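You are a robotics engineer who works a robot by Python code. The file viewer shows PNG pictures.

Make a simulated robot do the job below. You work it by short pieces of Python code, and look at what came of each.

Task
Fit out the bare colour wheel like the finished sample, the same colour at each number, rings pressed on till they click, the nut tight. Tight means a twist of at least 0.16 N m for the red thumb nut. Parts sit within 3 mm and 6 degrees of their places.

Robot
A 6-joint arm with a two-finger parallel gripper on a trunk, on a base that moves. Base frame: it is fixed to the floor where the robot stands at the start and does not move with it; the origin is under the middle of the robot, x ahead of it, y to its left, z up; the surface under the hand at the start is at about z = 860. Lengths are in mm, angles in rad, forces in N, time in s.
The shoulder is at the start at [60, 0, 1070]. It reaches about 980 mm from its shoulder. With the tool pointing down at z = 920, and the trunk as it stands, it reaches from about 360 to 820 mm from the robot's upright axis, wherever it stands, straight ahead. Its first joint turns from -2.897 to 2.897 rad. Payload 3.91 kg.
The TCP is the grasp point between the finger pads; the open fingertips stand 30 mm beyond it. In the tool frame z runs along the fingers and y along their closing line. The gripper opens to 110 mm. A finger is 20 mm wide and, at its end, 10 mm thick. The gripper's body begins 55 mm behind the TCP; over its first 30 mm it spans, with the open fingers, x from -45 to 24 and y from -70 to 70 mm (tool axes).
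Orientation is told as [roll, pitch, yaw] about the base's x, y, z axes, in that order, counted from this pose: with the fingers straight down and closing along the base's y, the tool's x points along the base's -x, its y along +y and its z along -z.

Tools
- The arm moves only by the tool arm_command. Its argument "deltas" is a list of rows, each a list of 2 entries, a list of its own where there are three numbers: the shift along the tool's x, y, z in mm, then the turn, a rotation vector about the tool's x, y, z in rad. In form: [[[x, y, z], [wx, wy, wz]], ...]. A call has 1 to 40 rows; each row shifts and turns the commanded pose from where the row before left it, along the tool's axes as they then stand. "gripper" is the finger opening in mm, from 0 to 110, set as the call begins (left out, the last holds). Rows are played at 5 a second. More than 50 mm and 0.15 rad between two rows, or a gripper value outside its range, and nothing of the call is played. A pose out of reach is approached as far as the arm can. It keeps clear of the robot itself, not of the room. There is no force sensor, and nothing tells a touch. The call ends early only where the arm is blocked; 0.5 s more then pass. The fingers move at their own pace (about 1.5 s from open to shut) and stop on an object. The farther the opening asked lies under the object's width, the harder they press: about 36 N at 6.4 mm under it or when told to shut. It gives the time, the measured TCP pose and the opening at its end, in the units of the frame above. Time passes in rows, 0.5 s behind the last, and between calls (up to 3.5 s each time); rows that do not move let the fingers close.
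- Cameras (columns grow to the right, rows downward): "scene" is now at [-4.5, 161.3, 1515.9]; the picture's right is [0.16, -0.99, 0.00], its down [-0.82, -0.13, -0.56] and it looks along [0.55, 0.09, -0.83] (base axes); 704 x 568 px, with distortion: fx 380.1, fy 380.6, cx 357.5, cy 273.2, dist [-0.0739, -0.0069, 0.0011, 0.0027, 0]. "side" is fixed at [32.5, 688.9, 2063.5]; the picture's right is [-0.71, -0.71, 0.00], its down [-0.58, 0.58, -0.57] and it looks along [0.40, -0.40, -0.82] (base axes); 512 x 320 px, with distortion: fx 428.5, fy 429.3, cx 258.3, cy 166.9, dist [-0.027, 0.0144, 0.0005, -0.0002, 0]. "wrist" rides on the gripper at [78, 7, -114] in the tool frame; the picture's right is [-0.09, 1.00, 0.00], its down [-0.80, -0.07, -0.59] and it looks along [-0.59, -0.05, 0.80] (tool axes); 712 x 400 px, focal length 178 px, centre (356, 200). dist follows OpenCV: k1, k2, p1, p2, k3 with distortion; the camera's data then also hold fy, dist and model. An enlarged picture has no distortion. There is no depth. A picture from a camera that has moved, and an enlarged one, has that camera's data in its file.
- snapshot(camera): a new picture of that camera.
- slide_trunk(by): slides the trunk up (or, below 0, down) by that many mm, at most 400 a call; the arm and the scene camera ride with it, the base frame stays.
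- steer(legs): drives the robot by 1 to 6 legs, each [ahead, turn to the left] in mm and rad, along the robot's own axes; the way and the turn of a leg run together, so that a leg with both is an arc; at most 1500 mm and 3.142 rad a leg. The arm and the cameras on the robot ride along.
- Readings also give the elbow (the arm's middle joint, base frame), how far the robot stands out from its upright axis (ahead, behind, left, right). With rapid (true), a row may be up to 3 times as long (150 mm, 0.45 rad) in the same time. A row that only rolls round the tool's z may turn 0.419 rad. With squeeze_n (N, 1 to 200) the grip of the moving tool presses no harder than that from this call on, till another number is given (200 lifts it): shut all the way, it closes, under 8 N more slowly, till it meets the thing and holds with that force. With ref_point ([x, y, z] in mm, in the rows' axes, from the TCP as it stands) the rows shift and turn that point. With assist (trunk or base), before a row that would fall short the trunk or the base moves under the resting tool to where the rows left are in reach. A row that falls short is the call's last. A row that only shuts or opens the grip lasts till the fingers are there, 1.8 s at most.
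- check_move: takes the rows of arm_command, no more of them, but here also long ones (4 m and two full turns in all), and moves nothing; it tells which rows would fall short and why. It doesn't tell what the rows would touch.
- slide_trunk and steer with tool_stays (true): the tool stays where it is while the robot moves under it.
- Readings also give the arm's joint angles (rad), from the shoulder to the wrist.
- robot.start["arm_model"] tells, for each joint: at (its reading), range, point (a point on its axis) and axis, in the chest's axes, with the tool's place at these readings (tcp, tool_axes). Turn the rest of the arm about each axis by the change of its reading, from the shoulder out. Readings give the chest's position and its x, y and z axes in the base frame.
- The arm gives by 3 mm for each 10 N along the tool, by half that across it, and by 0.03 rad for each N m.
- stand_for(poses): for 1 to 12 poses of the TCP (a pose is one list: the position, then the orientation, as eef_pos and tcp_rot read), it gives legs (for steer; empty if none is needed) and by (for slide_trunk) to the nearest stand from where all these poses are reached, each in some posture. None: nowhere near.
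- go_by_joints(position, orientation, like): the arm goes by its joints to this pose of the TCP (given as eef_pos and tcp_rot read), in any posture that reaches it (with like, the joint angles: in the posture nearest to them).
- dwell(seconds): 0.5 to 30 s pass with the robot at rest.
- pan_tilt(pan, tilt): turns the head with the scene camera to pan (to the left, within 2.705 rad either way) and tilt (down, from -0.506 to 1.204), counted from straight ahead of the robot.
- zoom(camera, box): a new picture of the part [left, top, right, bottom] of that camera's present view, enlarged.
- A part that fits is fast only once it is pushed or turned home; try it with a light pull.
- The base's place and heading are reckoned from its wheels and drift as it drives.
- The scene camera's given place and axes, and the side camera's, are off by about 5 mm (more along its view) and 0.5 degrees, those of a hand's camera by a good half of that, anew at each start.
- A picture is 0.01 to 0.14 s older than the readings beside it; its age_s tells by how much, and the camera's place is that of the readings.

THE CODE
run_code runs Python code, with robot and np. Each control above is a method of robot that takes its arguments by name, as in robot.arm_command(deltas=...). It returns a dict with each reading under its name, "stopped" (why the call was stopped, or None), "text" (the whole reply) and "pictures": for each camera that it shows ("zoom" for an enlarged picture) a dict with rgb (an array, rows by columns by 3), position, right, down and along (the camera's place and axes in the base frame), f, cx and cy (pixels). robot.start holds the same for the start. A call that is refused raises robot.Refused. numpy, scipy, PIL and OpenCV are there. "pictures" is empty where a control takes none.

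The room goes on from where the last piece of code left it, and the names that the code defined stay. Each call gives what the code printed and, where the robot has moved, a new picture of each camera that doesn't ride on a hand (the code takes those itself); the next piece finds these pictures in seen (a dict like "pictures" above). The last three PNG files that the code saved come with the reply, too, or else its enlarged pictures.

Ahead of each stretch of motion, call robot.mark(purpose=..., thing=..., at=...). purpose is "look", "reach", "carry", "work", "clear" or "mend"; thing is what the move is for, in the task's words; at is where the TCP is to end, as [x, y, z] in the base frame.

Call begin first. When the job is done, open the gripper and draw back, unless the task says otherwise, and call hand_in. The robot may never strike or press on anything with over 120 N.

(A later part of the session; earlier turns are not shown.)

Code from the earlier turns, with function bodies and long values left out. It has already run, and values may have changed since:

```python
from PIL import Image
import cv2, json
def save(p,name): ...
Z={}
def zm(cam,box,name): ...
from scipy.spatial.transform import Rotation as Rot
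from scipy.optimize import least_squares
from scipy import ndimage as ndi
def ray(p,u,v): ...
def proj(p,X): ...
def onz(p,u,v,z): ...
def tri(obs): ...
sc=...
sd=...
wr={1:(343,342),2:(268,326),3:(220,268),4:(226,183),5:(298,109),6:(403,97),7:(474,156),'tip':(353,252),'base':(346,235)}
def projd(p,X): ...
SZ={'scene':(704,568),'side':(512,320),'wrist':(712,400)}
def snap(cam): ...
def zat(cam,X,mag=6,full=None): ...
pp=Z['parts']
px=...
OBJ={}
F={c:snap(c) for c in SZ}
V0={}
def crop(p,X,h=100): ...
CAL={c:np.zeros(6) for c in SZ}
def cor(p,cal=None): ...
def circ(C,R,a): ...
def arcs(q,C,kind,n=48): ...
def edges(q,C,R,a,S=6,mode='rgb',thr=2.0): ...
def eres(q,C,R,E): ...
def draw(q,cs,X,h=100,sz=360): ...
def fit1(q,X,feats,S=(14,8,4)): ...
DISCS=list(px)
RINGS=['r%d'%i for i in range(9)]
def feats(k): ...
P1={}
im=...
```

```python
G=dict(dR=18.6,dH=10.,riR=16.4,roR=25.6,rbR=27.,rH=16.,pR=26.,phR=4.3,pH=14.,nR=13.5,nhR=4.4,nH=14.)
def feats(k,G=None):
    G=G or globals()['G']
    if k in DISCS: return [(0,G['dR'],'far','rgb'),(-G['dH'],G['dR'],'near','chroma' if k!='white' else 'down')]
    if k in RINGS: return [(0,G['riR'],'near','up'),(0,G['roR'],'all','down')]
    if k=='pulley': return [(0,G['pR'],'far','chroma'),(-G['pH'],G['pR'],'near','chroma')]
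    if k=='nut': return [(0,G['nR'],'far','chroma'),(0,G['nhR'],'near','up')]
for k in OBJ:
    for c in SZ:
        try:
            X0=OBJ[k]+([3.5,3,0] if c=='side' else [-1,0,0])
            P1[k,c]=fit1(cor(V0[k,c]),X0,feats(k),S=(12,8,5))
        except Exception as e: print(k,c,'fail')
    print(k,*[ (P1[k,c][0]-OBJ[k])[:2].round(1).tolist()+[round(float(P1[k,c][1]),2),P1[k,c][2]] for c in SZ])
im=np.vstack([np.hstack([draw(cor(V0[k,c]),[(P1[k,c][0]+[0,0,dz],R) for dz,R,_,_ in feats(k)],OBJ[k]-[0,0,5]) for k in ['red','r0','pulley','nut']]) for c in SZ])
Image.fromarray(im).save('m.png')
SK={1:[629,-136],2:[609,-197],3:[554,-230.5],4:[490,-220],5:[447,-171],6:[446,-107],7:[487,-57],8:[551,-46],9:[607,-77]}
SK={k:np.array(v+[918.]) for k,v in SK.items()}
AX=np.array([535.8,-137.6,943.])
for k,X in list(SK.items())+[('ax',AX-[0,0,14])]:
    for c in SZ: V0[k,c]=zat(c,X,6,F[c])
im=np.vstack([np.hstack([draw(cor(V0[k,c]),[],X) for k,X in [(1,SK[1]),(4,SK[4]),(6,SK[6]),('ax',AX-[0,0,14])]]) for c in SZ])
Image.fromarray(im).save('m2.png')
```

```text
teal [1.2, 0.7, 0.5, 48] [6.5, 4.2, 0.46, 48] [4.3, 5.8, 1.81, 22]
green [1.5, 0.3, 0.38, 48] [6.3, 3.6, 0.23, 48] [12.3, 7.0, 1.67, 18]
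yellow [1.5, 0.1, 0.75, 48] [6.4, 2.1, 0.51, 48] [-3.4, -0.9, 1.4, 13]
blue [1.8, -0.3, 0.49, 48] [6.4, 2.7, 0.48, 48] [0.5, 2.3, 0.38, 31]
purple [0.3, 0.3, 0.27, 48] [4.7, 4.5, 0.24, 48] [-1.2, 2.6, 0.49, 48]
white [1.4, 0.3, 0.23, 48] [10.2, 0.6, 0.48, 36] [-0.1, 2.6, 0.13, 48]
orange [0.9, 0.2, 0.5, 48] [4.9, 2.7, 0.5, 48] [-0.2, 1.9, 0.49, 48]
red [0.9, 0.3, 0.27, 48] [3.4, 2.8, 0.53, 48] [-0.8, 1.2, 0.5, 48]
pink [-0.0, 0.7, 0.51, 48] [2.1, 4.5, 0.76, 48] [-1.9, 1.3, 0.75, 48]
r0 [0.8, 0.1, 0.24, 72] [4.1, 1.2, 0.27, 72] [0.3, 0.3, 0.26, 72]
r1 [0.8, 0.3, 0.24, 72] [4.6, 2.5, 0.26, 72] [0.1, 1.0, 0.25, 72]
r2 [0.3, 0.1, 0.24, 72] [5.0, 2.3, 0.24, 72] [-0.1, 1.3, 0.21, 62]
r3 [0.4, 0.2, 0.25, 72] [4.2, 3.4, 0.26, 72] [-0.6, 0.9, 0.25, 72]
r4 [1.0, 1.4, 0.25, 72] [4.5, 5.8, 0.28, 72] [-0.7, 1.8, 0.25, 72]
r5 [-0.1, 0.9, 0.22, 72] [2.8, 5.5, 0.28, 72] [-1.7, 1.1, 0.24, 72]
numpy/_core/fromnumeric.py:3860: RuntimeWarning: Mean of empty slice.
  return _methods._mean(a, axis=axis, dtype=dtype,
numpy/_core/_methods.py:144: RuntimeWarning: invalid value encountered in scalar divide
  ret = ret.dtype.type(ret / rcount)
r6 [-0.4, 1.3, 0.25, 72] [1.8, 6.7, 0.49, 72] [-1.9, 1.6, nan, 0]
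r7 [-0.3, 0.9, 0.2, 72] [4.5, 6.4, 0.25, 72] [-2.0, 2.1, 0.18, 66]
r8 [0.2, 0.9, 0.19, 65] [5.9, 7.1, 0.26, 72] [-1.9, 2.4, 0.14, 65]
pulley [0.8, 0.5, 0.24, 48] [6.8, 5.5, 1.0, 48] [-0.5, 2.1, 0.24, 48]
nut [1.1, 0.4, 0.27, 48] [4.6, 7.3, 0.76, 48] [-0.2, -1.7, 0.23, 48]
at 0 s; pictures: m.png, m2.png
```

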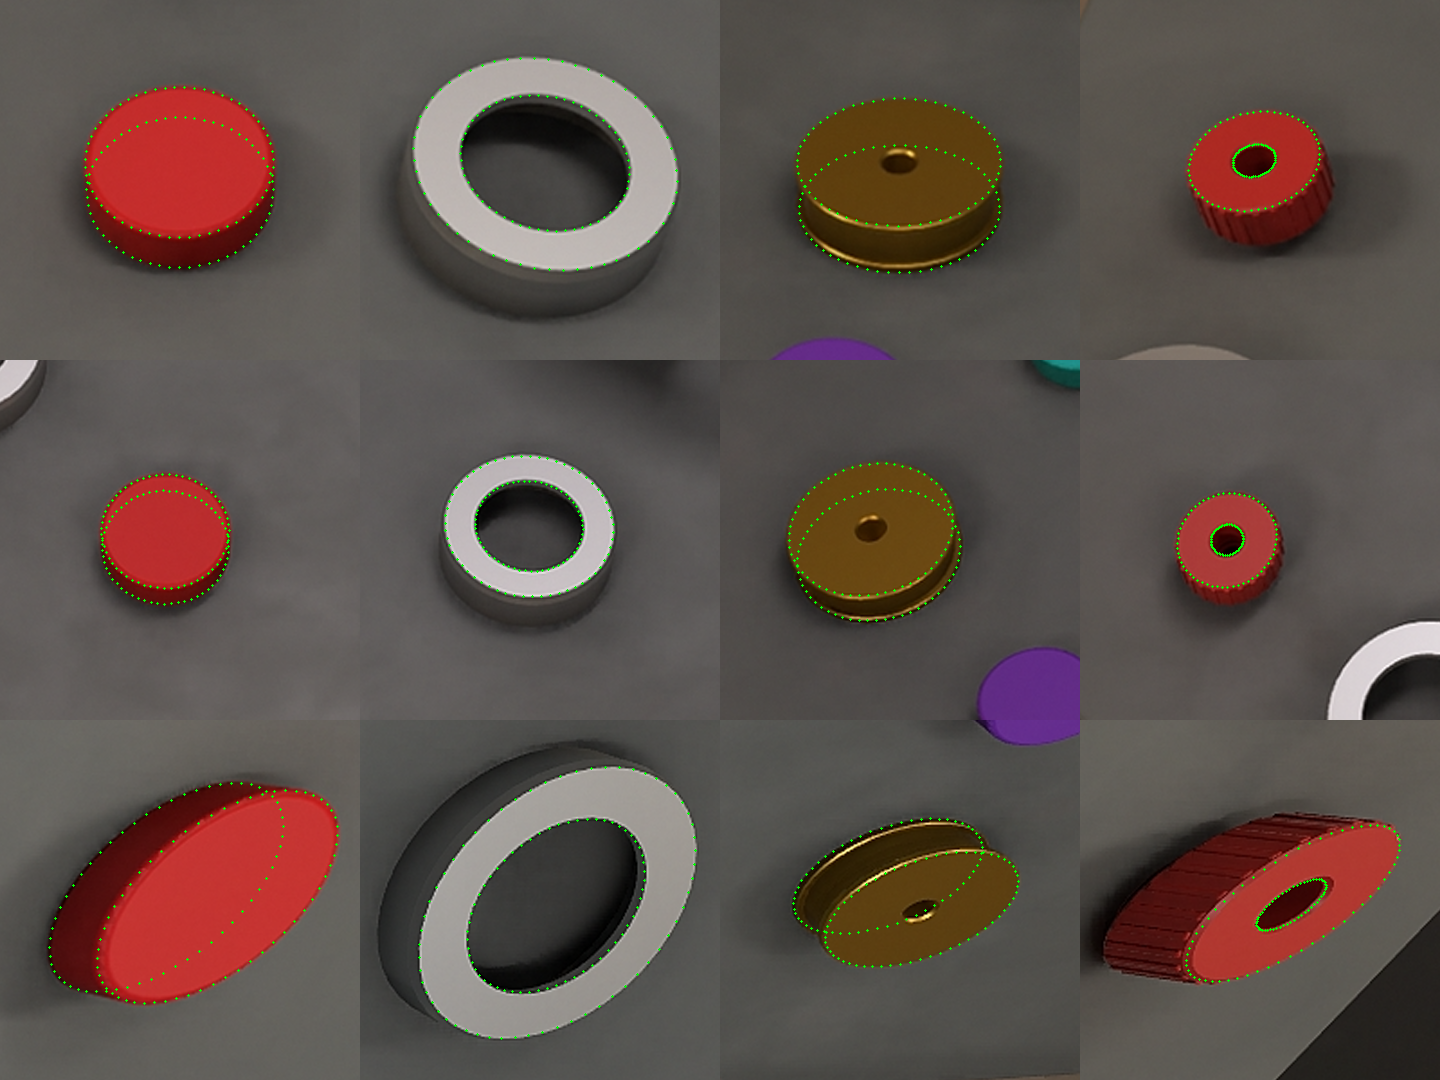

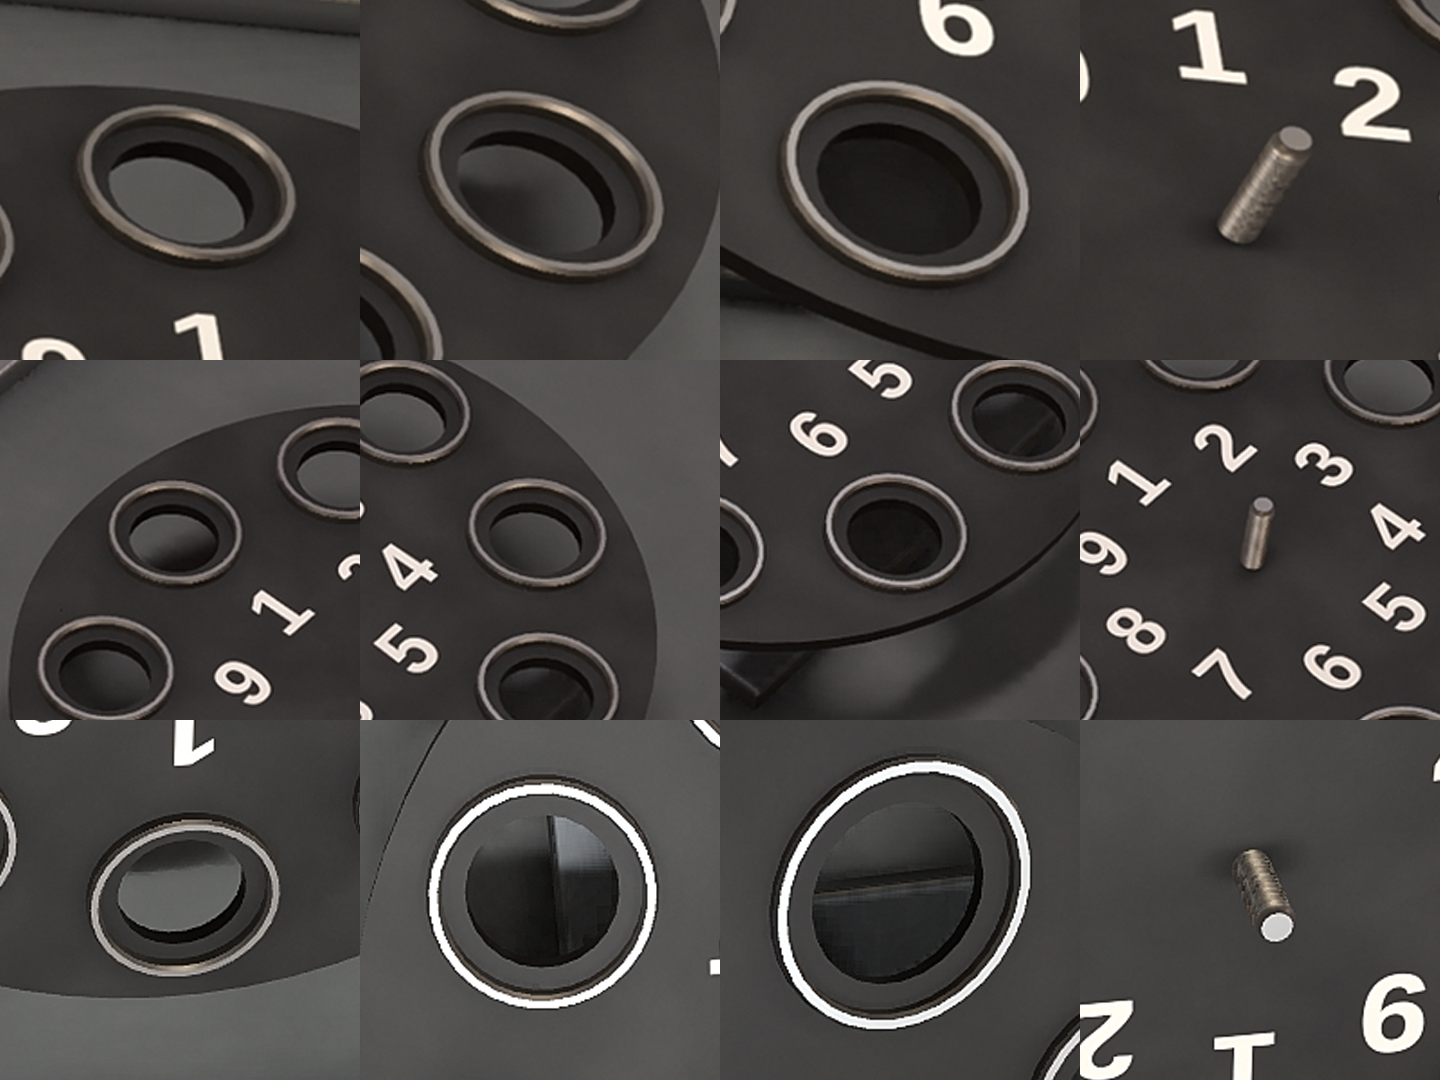

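```python
import warnings;warnings.filterwarnings('ignore')
G.update(tz=861.,dH=10.,rH=15.,pH=13.,nZ=17.,wx=535.8,wy=-137.6,wa=0.015,wR=94.,wz=918.,sR=21.7,az=943.,aR=2.7)
for k in OBJ:
    G[k+'x'],G[k+'y']=P1[k,'scene'][0][:2]
for c in SZ:
    for i in range(6):G[c+str(i)]=0.
def calof(G): return {c:np.array([G[c+str(i)] for i in range(6)]) for c in SZ}
def sock(k,G=None):
    G=G or globals()['G'];a=G['wa']-(k-1)*2*np.pi/9
    return np.array([G['wx']+G['wR']*np.cos(a),G['wy']+G['wR']*np.sin(a),G['wz']])
def centre(k,G=None):
    G=G or globals()['G']
    if isinstance(k,int): return sock(k,G)
    if k=='ax': return np.array([G['wx'],G['wy'],G['az']])
    h=G['dH'] if k in DISCS else G['rH'] if k in RINGS else G['pH'] if k=='pulley' else G['nZ']
    return np.array([G[k+'x'],G[k+'y'],G['tz']+h])
_f=feats
def feats(k,G=None):
    G=G or globals()['G']
    if isinstance(k,int): return [(0,G['sR'],'all','ridge')]
    if k=='ax': return [(0,G['aR'],'all','down')]
    return _f(k,G)
def observe(p,k,X0=None,S=(12,7,4)):
    q=cor(p);X=centre(k) if X0 is None else X0
    X,e,n=fit1(q,X,feats(k),S)
    Es=[edges(q,X+[0,0,dz],R,arcs(q,X,kd),S[-1],md) for dz,R,kd,md in feats(k)]
    return dict(p=p,k=k,Es=Es,X=X,e=e,n=n)
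OBS=[]
bad={('teal','wrist'),('green','wrist'),('yellow','wrist'),('blue','wrist'),('r6','wrist'),('white','side'),(8,'wrist'),(9,'wrist'),('ax','scene'),('ax','side'),('r2','wrist')}
for k in list(OBJ)+list(range(1,10))+['ax']:
    for c in SZ:
        if (k,c) in bad: continue
        X0=P1[k,c][0] if (k,c) in P1 else centre(k)+([3,1,0] if c=='side' else 0)
        o=observe(V0[k,c],k,X0,S=(7,4) if (k,c) in P1 else (12,7,4));OBS.append(o)
        if (k,c) not in P1: print(k,c,o['X']-centre(k),round(o['e'],2),o['n'])
PRI={}
for c,s in (('scene',1),('side',1),('wrist',.55)):
    for i,sg in enumerate([3.5,3.5,6,6,6,6]):PRI[c+str(i)]=(0,sg*s)
def bundle(free,obs,verbose=True):
    free=list(free)
    def f(x,split=False):
        g=dict(G);g.update(zip(free,x));cal=calof(g);out=[]
        for o in obs:
            q=cor(o['p'],cal);X=centre(o['k'],g)
            if o.get('pid') is not None:
                q['position']=q['position']+np.array([g.get('P%d_%d'%(o['pid'],i),0) for i in range(3)])
            out.append(np.concatenate([eres(q,X+[0,0,dz],R,E) for (dz,R,_,_),E in zip(feats(o['k'],g),o['Es'])])*o.get('w',1))
        if split:return out
        r=np.concatenate(out);r=np.sign(r)*np.sqrt(2*(np.sqrt(1+r*r)-1))
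        return np.r_[r*0.4,[(g[k]-m)/s for k,(m,s) in PRI.items() if k in free]]
    r=least_squares(f,[G[k] for k in free],x_scale='jac',max_nfev=25)
    G.update(zip(free,map(float,r.x)));CAL.update(calof(G))
    sd=dict(zip(free,np.sqrt(np.diag(np.linalg.pinv(r.jac.T@r.jac)))))
    rs=f(r.x,True)
    if verbose:
        print({k:(round(G[k],3 if k=='wa' else 2),round(float(sd[k]),2)) for k in free if not(k[:-1] in OBJ)})
        print('worst',sorted([(round(float(np.median(abs(a))),2),str(o['k']),o['p']['cam'],o.get('pid')) for a,o in zip(rs,obs) if len(a)])[::-1][:10])
    return rs
FREE=[k for k in G if k not in('rbR','phR','nH')]
PRI['tz']=(860,5);PRI['nZ']=(17,3)
rs=bundle(FREE,OBS)
```

```text
1 scene [-0.58 -1.26  0.  ] 2.13 48
1 side [ 3.17 -1.79  0.  ] 1.01 48
1 wrist [0.04 1.23 0.  ] 1.49 48
2 scene [-0.3  -1.05  0.  ] 2.24 48
2 side [ 3.56 -2.14  0.  ] 1.02 48
2 wrist [0.51 0.9  0.  ] 1.49 48
3 scene [-0.38 -1.04  0.  ] 2.5 48
3 side [ 3.41 -2.58  0.  ] 1.02 48
3 wrist [0.54 0.38 0.  ] 1.52 48
4 scene [-0.1  -1.09  0.  ] 2.5 48
4 side [ 3.12 -2.82  0.  ] 1.02 48
4 wrist [0.19 0.08 0.  ] 1.77 48
5 scene [ 0.44 -1.53  0.  ] 2.13 45
5 side [ 2.87 -2.92  0.  ] 1.02 48
5 wrist [-0.31  0.06  0.  ] 2.0 48
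6 scene [ 0.25 -1.47  0.  ] 2.01 48
6 side [ 2.64 -2.7   0.  ] 1.01 48
6 wrist [-0.71  0.24  0.  ] 2.03 48
7 scene [ 0.1  -1.56  0.  ] 2.24 46
7 side [ 2.56 -2.37  0.  ] 1.03 48
7 wrist [-0.94  0.62  0.  ] 2.0 48
8 scene [-0.19 -1.68  0.  ] 2.01 45
8 side [ 2.8  -1.84  0.  ] 1.0 48
9 scene [-0.67 -1.32  0.  ] 2.22 48
9 side [ 3.1  -1.76  0.  ] 1.0 48
ax wrist [-0.86  0.59  0.  ] 0.77 48
{'dR': (18.7, 0.12), 'dH': (10.6, 0.25), 'riR': (16.7, 0.09), 'roR': (25.77, 0.11), 'rH': (14.69, 0.18), 'pR': (26.96, 0.27), 'pH': (12.72, 0.49), 'nR': (13.78, 0.23), 'nhR': (4.67, 0.23), 'tz': (860.11, 2.85), 'nZ': (15.07, 0.34), 'wx': (535.84, 2.27), 'wy': (-136.71, 1.77), 'wa': (0.018, 0.0), 'wR': (93.98, 0.38), 'wz': (919.21, 2.7), 'sR': (20.96, 0.09), 'az': (943.34, 2.66), 'aR': (2.99, 0.13), 'scene0': (-0.59, 1.9), 'scene1': (-1.43, 1.63), 'scene2': (-4.27, 2.63), 'scene3': (-0.98, 0.65), 'scene4': (-3.45, 1.54), 'scene5': (-0.67, 1.88), 'side0': (1.52, 2.49), 'side1': (3.25, 2.25), 'side2': (2.19, 4.65), 'side3': (0.72, 1.29), 'side4': (-0.63, 1.55), 'side5': (0.98, 1.92), 'wrist0': (-0.29, 1.75), 'wrist1': (0.68, 1.61), 'wrist2': (1.02, 2.45), 'wrist3': (0.64, 0.58), 'wrist4': (1.44, 1.44), 'wrist5': (3.92, 1.84)}
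worst [(0.53, '2', 'scene', None), (0.48, 'white', 'wrist', None), (0.44, '3', 'scene', None), (0.42, 'purple', 'side', None), (0.4, '9', 'scene', None), (0.39, '1', 'scene', None), (0.38, 'pink', 'scene', None), (0.38, '4', 'scene', None), (0.35, 'nut', 'side', None), (0.32, 'white', 'scene', None)]
at 0 s; pictures: none, as the robot has not moved
```

```python
for k in OBJ: print(k,centre(k))
for k in range(1,10): print(k,centre(k))
a=zat('scene',[330,100,600],1.6,F['scene']);save(a,'a.png')
b=zat('side',[330,100,500],1.5,F['side']);save(b,'b.png')
c=zat('wrist',[280,0,300],2.5,F['wrist']);save(c,'c.png')
poses=[list(centre(k)[:2])+[890,0,0,0] for k in ['r8','green','teal','pulley','r0','pink','red','r6']]+[list(centre(k)[:2])+[950,0,0,0] for k in (3,5,6,7)]
r=robot.stand_for(poses=[[float(x) for x in p] for p in poses]);print(r['text'])
```

```text
teal [882.95 215.52 870.71]
green [899.38 142.5  870.71]
yellow [798.76  49.09 870.71]
blue [755.25 153.57 870.71]
purple [777.37 319.89 870.71]
white [700.99 266.45 870.71]
orange [663.48 182.5  870.71]
red [476.34 249.81 870.71]
pink [423.42 346.51 870.71]
r0 [482.65  49.12 874.8 ]
r1 [577.49 133.66 874.8 ]
r2 [676.79  99.07 874.8 ]
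r3 [564.64 249.67 874.8 ]
r4 [574.25 363.16 874.8 ]
r5 [491.24 367.75 874.8 ]
r6 [420.95 477.61 874.8 ]
r7 [737.89 412.35 874.8 ]
r8 [861.43 447.66 874.8 ]
pulley [864.03 317.56 872.82]
nut [495.58 483.07 875.18]
1 [ 629.8  -134.98  919.21]
2 [ 608.93 -195.78  919.21]
3 [ 553.86 -228.94  919.21]
4 [ 490.36 -218.95  919.21]
5 [ 448.14 -170.47  919.21]
6 [ 446.95 -106.2   919.21]
7 [487.36 -56.2  919.21]
8 [550.45 -43.87 919.21]
9 [606.71 -74.98 919.21]
legs: None
by: None
at 0 s; pictures: scene, side, a.png, b.png, c.png
```

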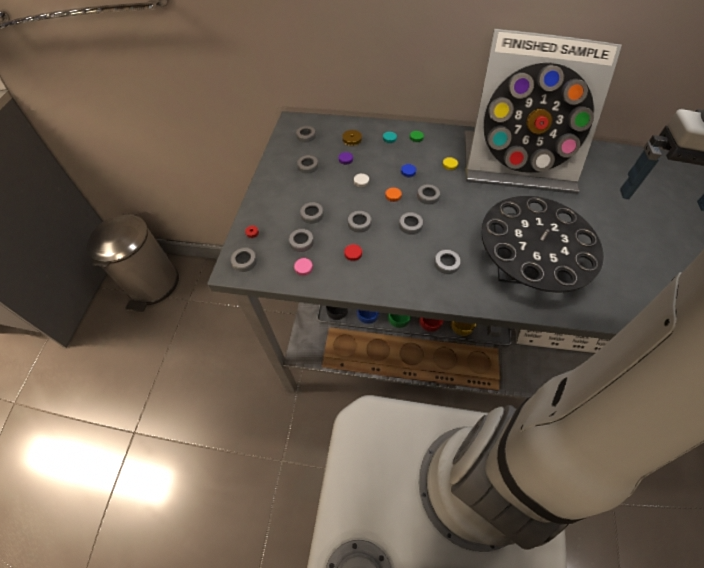

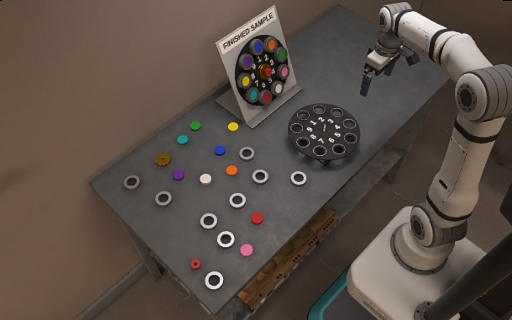

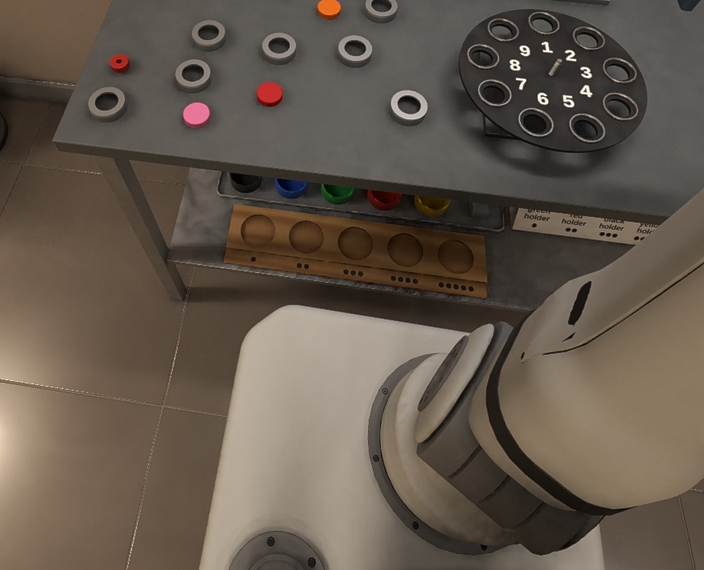

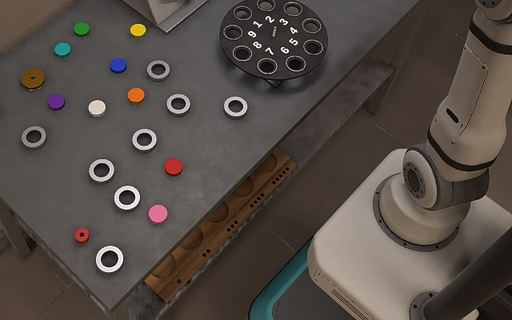

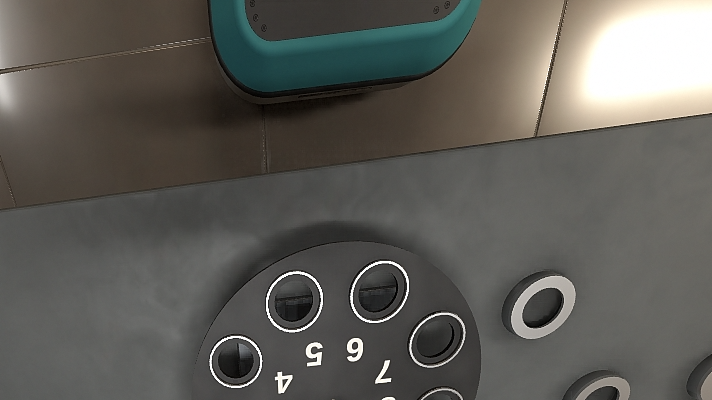

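```python
A,B,Cc=cor(a),cor(b),cor(c)
print('table edge',onz(A,55,141,860),onz(A,660,215,860),onz(Cc,0,209,860),onz(Cc,711,113,860))
P=cor(Z['parts']|{'cam':'scene'});print('far corner',onz(P,171,49,860),onz(P,660,88,860))
S=cor(Z['sample']|{'cam':'scene'});print('sample base',onz(S,73,545,860),onz(S,415,570,860),onz(S,69,393,866))
S3=cor(Z['s3']|{'cam':'side'});print('sample top-left',tri([(S,166,69),(S3,80,63)]),'nut',tri([(S,304,363),(S3,268,168)]))
print('chest corner',tri([(A,285,306),(B,311,243)]))
print('leg foot',onz(A,180,298,0))
for z in (150,250,300):print('bumper',z,onz(Cc,340,92,z),onz(Cc,215,60,z))
AM=robot.start['arm_model']
def fk(q):
    R=np.eye(3);t=np.zeros(3)
    for i in range(7):
        ax=np.array(AM['axis'][i]);
        if not ax.any():continue
        ax=ax/np.linalg.norm(ax);p=np.array(AM['point'][i]);Ri=Rot.from_rotvec(ax*(q[i]-AM['at'][i])).as_matrix()
        t=R@(p-Ri@p)+t;R=R@Ri
    return R@np.array(AM['tcp'])+t,R@np.array(AM['tool_axes']).T
pt=np.array(AM['point']);print(np.linalg.norm(pt[3]-pt[1]),np.linalg.norm(pt[5]-pt[3]))
R0=np.diag([-1.,1,-1])
def Rof(rpy): return Rot.from_euler('xyz',rpy).as_matrix()@R0
def chk(X,yaw=0):
    d=R0.T@(np.array(X)-robot.start['eef_pos'])
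    return robot.check_move(deltas=[[d.tolist(),[0,0,-yaw]]])['text']
for X in [centre('teal')+[0,0,20],centre('r8')+[0,0,20],centre('purple')+[0,0,20],centre('r7')+[0,0,20],centre('yellow')+[0,0,20],[850,0,890],[830,0,890],[820,0,890],[820,0,1000],[340,0,890],[360,0,890],[330,0,980]]:
    print(X,chk(X))
```

```text
table edge [353.2  533.37 860.  ] [ 368.03 -275.85  860.  ] [ 370.59 -396.61  860.  ] [360.53 136.43 860.  ]
far corner [969.31 548.75 860.  ] [981.52  10.66 860.  ]
sample base [745.26   4.54 860.  ] [ 759.23 -277.89  860.  ] [947.33   9.39 866.  ]
sample top-left (array([ 902.9 ,    9.43, 1160.9 ]), [np.float64(1.3416344615224138), np.float64(1.3416344615228666)]) nut (array([ 800.24, -131.94, 1011.  ]), [np.float64(0.18393664579465704), np.float64(0.18393664579443514)])
chest corner (array([170.51, 182.22, 878.87]), [np.float64(2.7685352703139587), np.float64(2.768535270313925)])
leg foot [394.88 493.09   0.  ]
bumper 150 [262.08   5.89 150.  ] [ 197.77 -224.23  150.  ]
bumper 250 [270.97 -13.34 250.  ] [ 212.33 -223.16  250.  ]
bumper 300 [275.41 -22.95 300.  ] [ 219.61 -222.62  300.  ]
401.75771305601586 371.89710942678755
[882.95 215.52 890.71] would fall short: row 1 (row 1: the arm is stretched; short by 102.0 mm and 0.0 rad; no clear posture reaches the last pose from here; it does with the base 200.0 mm ahead and 0.0 to the left; with assist the robot looks for a place from which the rows are in reach)
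[861.43 447.66 894.8 ] would fall short: row 1 (row 1: the arm is stretched; short by 185.0 mm and 0.0 rad; no clear posture reaches the last pose from here; it does with the base 300.0 mm ahead and 0.0 to the left; with assist the robot looks for a place from which the rows are in reach)
[777.37 319.89 890.71] would fall short: row 1 (row 1: the arm is stretched; short by 16.0 mm and 0.0 rad; no clear posture reaches the last pose from here; it does with the base 100.0 mm ahead and 0.0 to the left; it does with the tool turned by [0.367, -0.367, 0.0] rad about the base axes; with assist the robot looks for a place from which the rows are in reach)
[737.89 412.35 894.8 ] would fall short: row 1 (row 1: the arm is stretched; short by 29.0 mm and 0.0 rad; no clear posture reaches the last pose from here; it does with the base 100.0 mm ahead and 0.0 to the left; it does with the tool turned by [0.367, -0.367, 0.0] rad about the base axes; with assist the robot looks for a place from which the rows are in reach)
[798.76  49.09 890.71] every row is in reach
[850, 0, 890] would fall short: row 1 (row 1: the arm is stretched; short by 21.0 mm and 0.0 rad; no clear posture reaches the last pose from here; it does with the base 100.0 mm ahead and 0.0 to the left; it does with the tool turned by [0.0, -0.524, 0.0] rad about the base axes; with assist the robot looks for a place from which the rows are in reach)
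[830, 0, 890] every row is in reach
[820, 0, 890] every row is in reach
[820, 0, 1000] every row is in reach
[340, 0, 890] would fall short: row 1 (row 1: joint 3 at its end (1 is at the shoulder); short by 33.0 mm and 0.0 rad; the last pose is in reach with the trunk moved by -100.0 mm; with assist the robot looks for a place from which the rows are in reach)
[360, 0, 890] every row is in reach
[330, 0, 980] every row is in reach
at 0 s; pictures: scene, side
```

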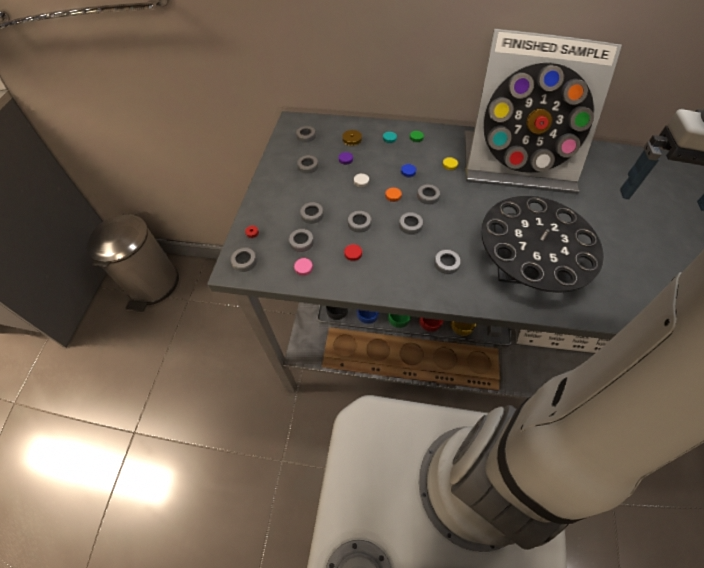

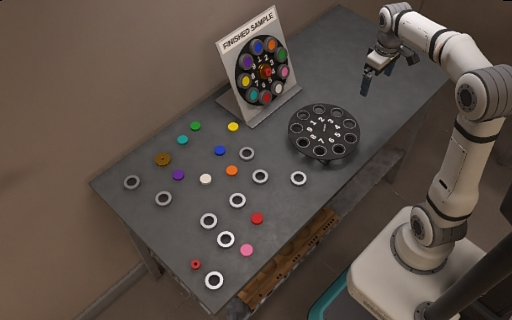

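```python
a=zat('scene',[400,250,350],3,F['scene']);save(a,'a.png')
b=zat('side',[400,250,400],3,F['side']);save(b,'b.png')
c=zat('side',[100,100,300],2,F['side']);save(c,'c.png')
```

```text
at 0 s; pictures: a.png, b.png, c.png
```

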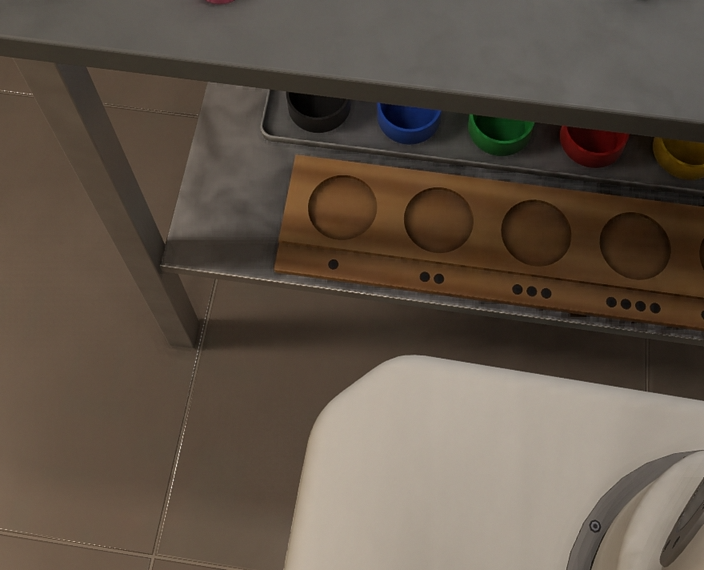

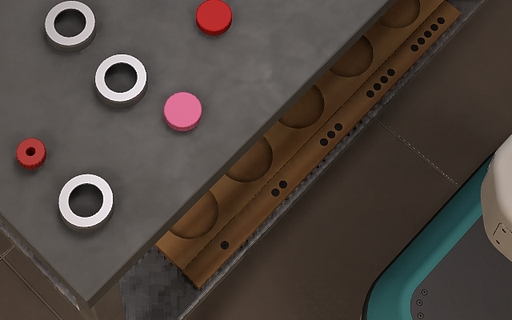

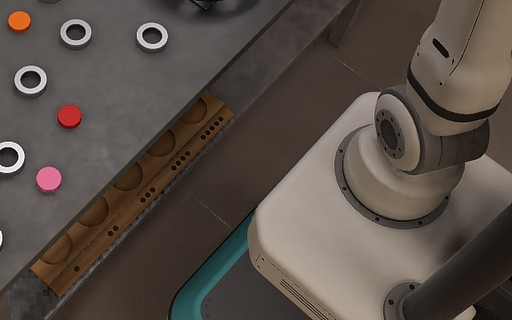

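```python
A,B,Cs=cor(a),cor(b),cor(c)
X,e=tri([(A,333,264),(B,224,245)]);print('dot',X,e)
zs=X[2]
print('rack corner',tri([(A,275,271),(B,198,288)]))
for z in (zs-5,zs-15):print('shelf edge',onz(A,162,267,z),onz(A,700,335,z),onz(B,200,305,z),onz(B,470,15,z))
print('leg',onz(A,168,346,0),onz(A,195,349,0))
for z in (150,200,250,300):
    print(z,'side',[onz(Cs,u,v,z)[:2] for u,v in [(250,213),(210,255),(180,290),(169,315)]])
    print(z,'wrist',[onz(Cc,u,v,z)[:2] for u,v in [(209,15),(216,60),(235,85),(260,97),(290,98),(400,84),(440,72),(468,45),(480,5)]])
```

```text
dot [423.67 284.98 310.59] [np.float64(0.1478397795795572), np.float64(0.1478397795796516)]
rack corner (array([409.23, 349.57, 300.27]), [np.float64(0.4985330866097576), np.float64(0.4985330866098557)])
shelf edge [391.38 476.48 305.59] [ 409.21 -125.64  305.59] [390.54 364.38 305.59] [ 407.6  -237.46  305.59]
shelf edge [394.65 479.07 295.59] [ 412.62 -128.    295.59] [392.59 362.53 295.59] [ 409.75 -242.74  295.59]
leg [384.52 518.09   0.  ] [386.36 480.7    0.  ]
150 side [array([ 263.64, -133.48]), array([265.94,  10.19]), array([262.5 , 118.59]), array([243.95, 176.87])]
150 wrist [array([ 140.46, -228.4 ]), array([ 197.93, -222.41]), array([ 234.6 , -190.65]), array([ 255.55, -144.86]), array([262.08, -88.21]), array([260.96, 117.25]), array([250.99, 188.84]), array([219.36, 232.54]), array([170.76, 242.25])]
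200 side [array([ 257.53, -111.95]), array([259.78,  27.96]), array([256.43, 133.52]), array([238.36, 190.27])]
200 wrist [array([ 150.27, -227.68]), array([ 205.21, -221.95]), array([ 240.26, -191.6 ]), array([ 260.28, -147.82]), array([266.52, -93.67]), array([265.45, 102.72]), array([255.93, 171.16]), array([225.69, 212.93]), array([179.23, 222.2 ])]
250 side [array([251.43, -90.42]), array([253.61,  45.73]), array([250.35, 148.45]), array([232.77, 203.68])]
250 wrist [array([ 160.08, -226.96]), array([ 212.48, -221.5 ]), array([ 245.91, -192.55]), array([ 265.02, -150.79]), array([270.97, -99.14]), array([269.94,  88.19]), array([260.86, 153.47]), array([232.02, 193.31]), array([187.7 , 202.16])]
300 side [array([245.32, -68.9 ]), array([247.44,  63.49]), array([244.27, 163.38]), array([227.18, 217.08])]
300 wrist [array([ 169.89, -226.24]), array([ 219.76, -221.04]), array([ 251.57, -193.49]), array([ 269.75, -153.76]), array([ 275.41, -104.6 ]), array([274.44,  73.66]), array([265.79, 135.78]), array([238.35, 173.7 ]), array([196.18, 182.12])]
at 0 s; pictures: none, as the robot has not moved
```

```python
robot.mark(purpose='reach',thing='colour discs and rings (one stand that reaches all parts and the wheel)',at=[532,-24,1172])
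r=robot.steer(legs=[[0,1.47],[125,0],[117.6,-1.47]])
print(r['text']);LAST=r
```

```text
time: 9.3
eef_pos: [544.5, 0.2, 1172.3]
tcp_rot: [0.0, 0.002, 0.024]
gripper_width: 110.1
joint angles: [0.525, 0.101, 0.0, 1.808, 0.0, 1.234, -0.525]
elbow: [227.3, 175.9, 1463.8]
trunk travel left (down, up): [-495.0, 115.0]
robot x, y, heading: [100.4, 213.7, 0.022]
stands out: [493.0, 260.0, 263.0, 290.0]
chest position: [99.6, 212.3, 1069.8]
chest axes: [[0.9998, 0.0219, 0.0003], [-0.0219, 0.9998, 0.0001], [-0.0003, -0.0001, 1.0]]
head pan, tilt: [0.155, 0.981]
at 9 s; pictures: scene, side
```

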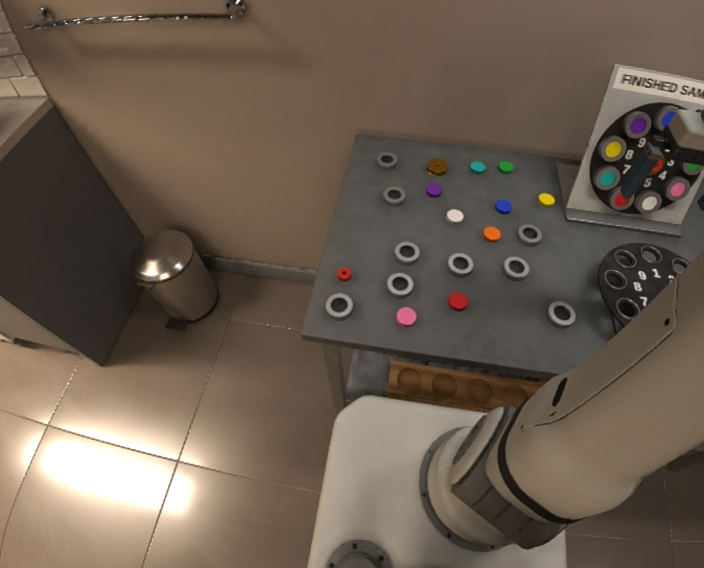

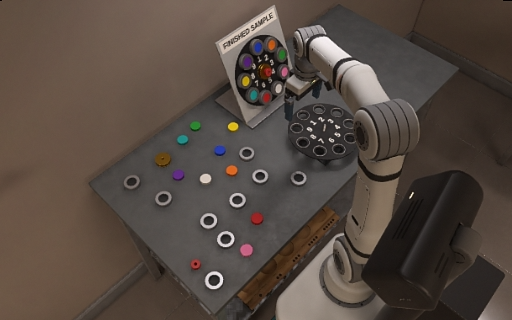

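```python
print(LAST['eef_pos'],LAST['tcp_rot'],LAST['joint angles'])
F0=F;F={c:snap(c) for c in SZ}
def camtool(p,r):
    R=Rof(r['tcp_rot']);return R.T@(p['position']-np.array(r['eef_pos'])),R.T@np.stack([p['right'],p['down'],p['along']],1)
np.set_printoptions(precision=4)
print(*camtool(F0['wrist'],robot.start),sep='\n');print(*camtool(F['wrist'],LAST),sep='\n')
np.set_printoptions(precision=2)
save(F['wrist'],'w.png')
Rt=Rof(LAST['tcp_rot']);T=np.array(LAST['eef_pos'])
fa=zat('wrist',T+Rt@[0,55,15],6,F['wrist']);fb=zat('wrist',T+Rt@[0,-55,15],6,F['wrist'])
def mark_pts(q,pts,col=(0,255,0)):
    im=q['rgb'].copy()
    for w in proj(q,np.array(pts)): cv2.circle(im,(int(round(w[0])),int(round(w[1]))),2,col,-1)
    return im
Image.fromarray(np.vstack([mark_pts(cor(f),[T+Rt@[x,s*y,30] for x in(-10,10) for y in (55,65)]) for f,s in((fa,1),(fb,-1))])).save('f.png')
```

```text
[544.5, 0.2, 1172.3] [0.0, 0.002, 0.024] [0.525, 0.101, 0.0, 1.808, 0.0, 1.234, -0.525]
[  78.7212    9.1214 -112.0213]
[[-0.0867 -0.8005 -0.5931]
 [ 0.9962 -0.0688 -0.0527]
 [ 0.0013 -0.5953  0.8034]]
[  78.8702    7.3894 -112.3425]
[[-0.0884 -0.8007 -0.5924]
 [ 0.9962 -0.0715 -0.0521]
 [-0.0006 -0.5948  0.8039]]
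at 9 s; pictures: w.png, f.png
```

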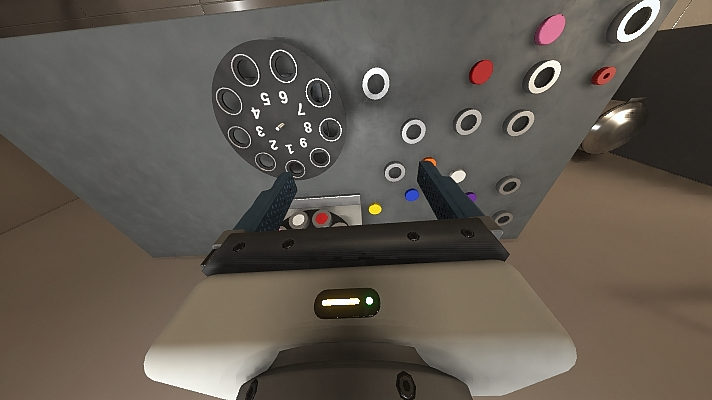

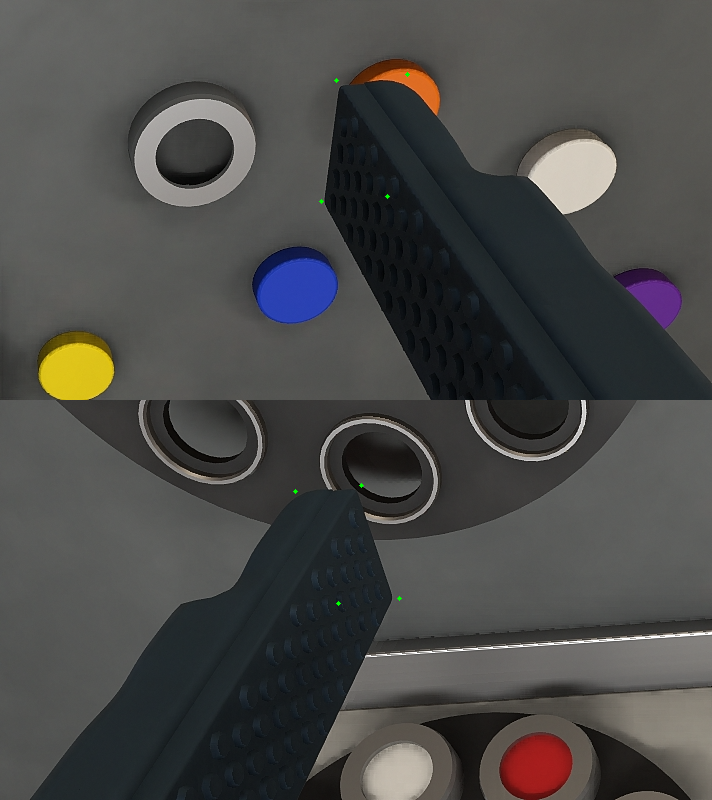

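```python
for o in OBS:o['p']['stand']=0
for p in V0.values():p['stand']=0
G.update(T0x=0.,T0y=0.,T0a=0.)
def calof(G):
    d={c:np.array([G[c+str(i)] for i in range(6)]) for c in SZ};d['T0']=np.array([G['T0x'],G['T0y'],G['T0a']]);return d
CAL.update(calof(G))
def cor(p,cal=None):
    cal=CAL if cal is None else cal;c=cal[p['cam']]
    if 'M' not in p:
        U,_,Vt=np.linalg.svd(np.stack([p['right'],p['down'],p['along']],1));p['M']=U@Vt
    M=p['M'];M2=M@Rot.from_rotvec(c[3:]*1e-3).as_matrix();pos=p['position']+M@c[:3]
    if p.get('stand',1)==0 or p['cam']=='side':
        t=cal['T0'];ca,sa=np.cos(t[2]*1e-3),np.sin(t[2]*1e-3);Rz=np.array([[ca,-sa,0],[sa,ca,0],[0,0,1]]);c0=np.array([600,150,0])
        pos=Rz@(pos-c0)+c0+[t[0],t[1],0];M2=Rz@M2
    q=dict(p);q['position']=pos;q['right'],q['down'],q['along']=M2.T
    return q
V1={}
ks=list(OBJ)+list(range(1,10))
for k in ks:
    for c in('scene','wrist'):V1[k,c]=zat(c,centre(k),6,F[c])
im=np.vstack([np.hstack([draw(cor(V1[k,c]),[(centre(k)+[0,0,dz],R) for dz,R,_,_ in feats(k)],centre(k),150) for k in ['r0','r6','r8',8]]) for c in('scene','wrist')])
Image.fromarray(im).save('m.png')
```

```text
at 9 s; pictures: m.png
```

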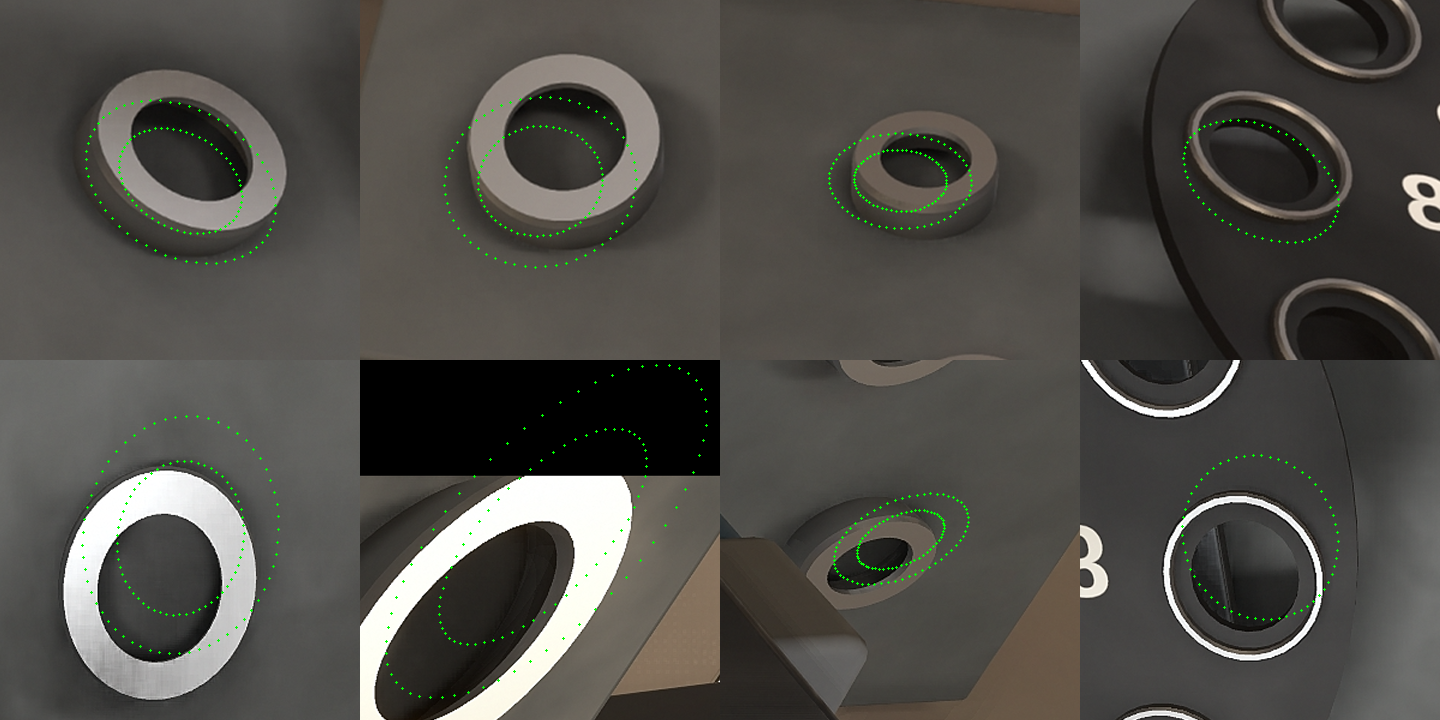

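```python
def pick_px(k,c,u,v):
    q=cor(V1[k,c]);u0,v0=proj(q,centre(k));return onz(q,u0+(u-180)/1.2,v0+(v-180)/1.2,centre(k)[2])
src=np.array([centre(k)[:2] for k in['r0','r6','r8',8]])
dst=np.array([pick_px('r0','scene',192,149),pick_px('r6','scene',205,136),pick_px('r8','scene',205,161),pick_px(8,'scene',190,156)])[:,:2]
print(dst-src)
c0=np.array([600,150.])
def T2(t,X): 
    ca,sa=np.cos(t[2]*1e-3),np.sin(t[2]*1e-3);return (X-c0)@np.array([[ca,sa],[-sa,ca]])+c0+t[:2]
t=least_squares(lambda t:(T2(t,src)-dst).ravel(),[0,0,0.]).x;print(t)
G['T0x'],G['T0y'],G['T0a']=map(float,t)
for k in list(OBJ)+['w']:G[k+'x'],G[k+'y']=map(float,T2(t,np.array([G[k+'x'],G[k+'y']])))
G['wa']+=t[2]*1e-3;CAL.update(calof(G))
good={'scene':list(OBJ)+[1,8,9],'wrist':['r0','r1','r2','r3','r4','r5','r7','red','pink','blue','yellow','nut',2,3,4,5,6,7,8,9]}
for c in good:
    for k in good[c]:
        o=observe(V1[k,c],k,S=(10,6,4));print(k,c,(o['X']-centre(k))[:2],round(o['e'],2),o['n']);OBS.append(o)
FREE+=['T0x','T0y','T0a']
rs=bundle(FREE,OBS)
```

```text
[[10.88 -4.55]
 [14.41 -3.85]
 [11.87 -7.5 ]
 [ 9.27 -4.55]]
[10.99 -5.27 -7.47]
teal scene [0.97 0.15] 0.02 48
green scene [0.97 0.1 ] 0.01 48
yellow scene [0.95 0.06] 0.27 48
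blue scene [ 1.11 -0.07] 0.01 48
purple scene [ 1.39 -0.01] 0.24 48
white scene [ 1.04 -0.04] 0.25 48
orange scene [1.02 0.  ] 0.23 48
red scene [0.98 0.16] 0.24 48
pink scene [0.85 0.25] 0.49 48
r0 scene [0.95 0.03] 0.0 72
r1 scene [1.05 0.02] 0.01 72
r2 scene [ 1.   -0.03] 0.01 72
r3 scene [1.06 0.23] 0.02 72
r4 scene [1.1 0.1] 0.0 72
r5 scene [1.1  0.18] 0.01 72
r6 scene [1.09 0.24] 0.01 72
r7 scene [1.14 0.09] 0.03 72
r8 scene [ 1.02 -0.08] 0.03 71
pulley scene [ 1.41 -0.  ] 0.0 48
nut scene [1.04 0.2 ] 0.24 48
1 scene [0.59 0.19] 1.01 48
8 scene [0.71 0.08] 0.75 48
9 scene [0.54 0.32] 1.03 48
r0 wrist [ 0.43 -1.15] 0.22 72
r1 wrist [ 0.55 -0.91] 0.21 72
r2 wrist [ 0.57 -1.  ] 0.02 72
r3 wrist [ 0.63 -0.5 ] 0.24 72
r4 wrist [ 0.54 -0.08] 0.24 72
r5 wrist [ 0.33 -0.01] 0.26 72
r7 wrist [1.27 0.26] 0.25 72
red wrist [ 0.31 -0.57] 0.26 48
pink wrist [ 0.19 -0.25] 0.49 48
blue wrist [ 0.79 -0.7 ] 0.01 48
yellow wrist [ 0.79 -0.9 ] 0.03 48
nut wrist [0.3  0.69] 0.23 48
2 wrist [ 0.71 -1.4 ] 0.03 48
3 wrist [ 0.68 -1.49] 0.01 48
4 wrist [ 0.63 -1.53] 0.24 48
5 wrist [ 0.74 -1.55] 0.28 48
6 wrist [ 0.56 -1.52] 0.24 48
7 wrist [ 0.5  -1.38] 0.22 48
8 wrist [ 0.66 -1.32] 0.24 48
9 wrist [ 0.75 -1.34] 0.01 48
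{'dR': (18.83, 0.1), 'dH': (10.45, 0.2), 'riR': (16.76, 0.08), 'roR': (25.84, 0.11), 'rH': (14.73, 0.15), 'pR': (26.96, 0.24), 'pH': (12.84, 0.44), 'nR': (14.11, 0.18), 'nhR': (4.47, 0.17), 'tz': (859.23, 2.82), 'nZ': (14.97, 0.27), 'wx': (545.45, 2.25), 'wy': (-141.85, 2.08), 'wa': (0.012, 0.0), 'wR': (93.87, 0.38), 'wz': (918.66, 2.68), 'sR': (20.94, 0.09), 'az': (942.89, 2.64), 'aR': (2.98, 0.13), 'scene0': (0.11, 1.86), 'scene1': (-1.72, 1.62), 'scene2': (-6.23, 2.61), 'scene3': (-2.06, 0.49), 'scene4': (-5.45, 1.31), 'scene5': (-0.61, 1.85), 'side0': (0.4, 2.46), 'side1': (0.72, 2.03), 'side2': (-1.31, 4.57), 'side3': (-1.65, 0.94), 'side4': (-0.33, 1.45), 'side5': (0.7, 1.88), 'wrist0': (-0.24, 1.73), 'wrist1': (-0.1, 1.59), 'wrist2': (2.17, 2.43), 'wrist3': (0.23, 0.46), 'wrist4': (2.92, 1.36), 'wrist5': (4.45, 1.8), 'T0x': (11.72, 0.58), 'T0y': (-5.97, 0.92), 'T0a': (-7.0, 0.19)}
worst [(1.54, '4', 'scene', None), (1.52, '3', 'scene', None), (1.27, '5', 'scene', None), (1.02, '9', 'scene', None), (0.92, '2', 'scene', None), (0.77, 'nut', 'wrist', None), (0.7, '1', 'scene', None), (0.67, 'pink', 'wrist', None), (0.63, 'r2', 'wrist', None), (0.61, '1', 'scene', None)]
at 9 s; pictures: none, as the robot has not moved
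```

```python
a=zat('side',T+[0,0,70],3,F['side']);save(a,'a.png')
b=zat('scene',[820,0,980],3,F['scene']);save(b,'b.png')
c=zat('side',[830,0,1000],2.5,F['side']);save(c,'c.png')
print(centre('yellow'))
```

```text
[810.07  42.51 869.68]
at 9 s; pictures: a.png, b.png, c.png
```

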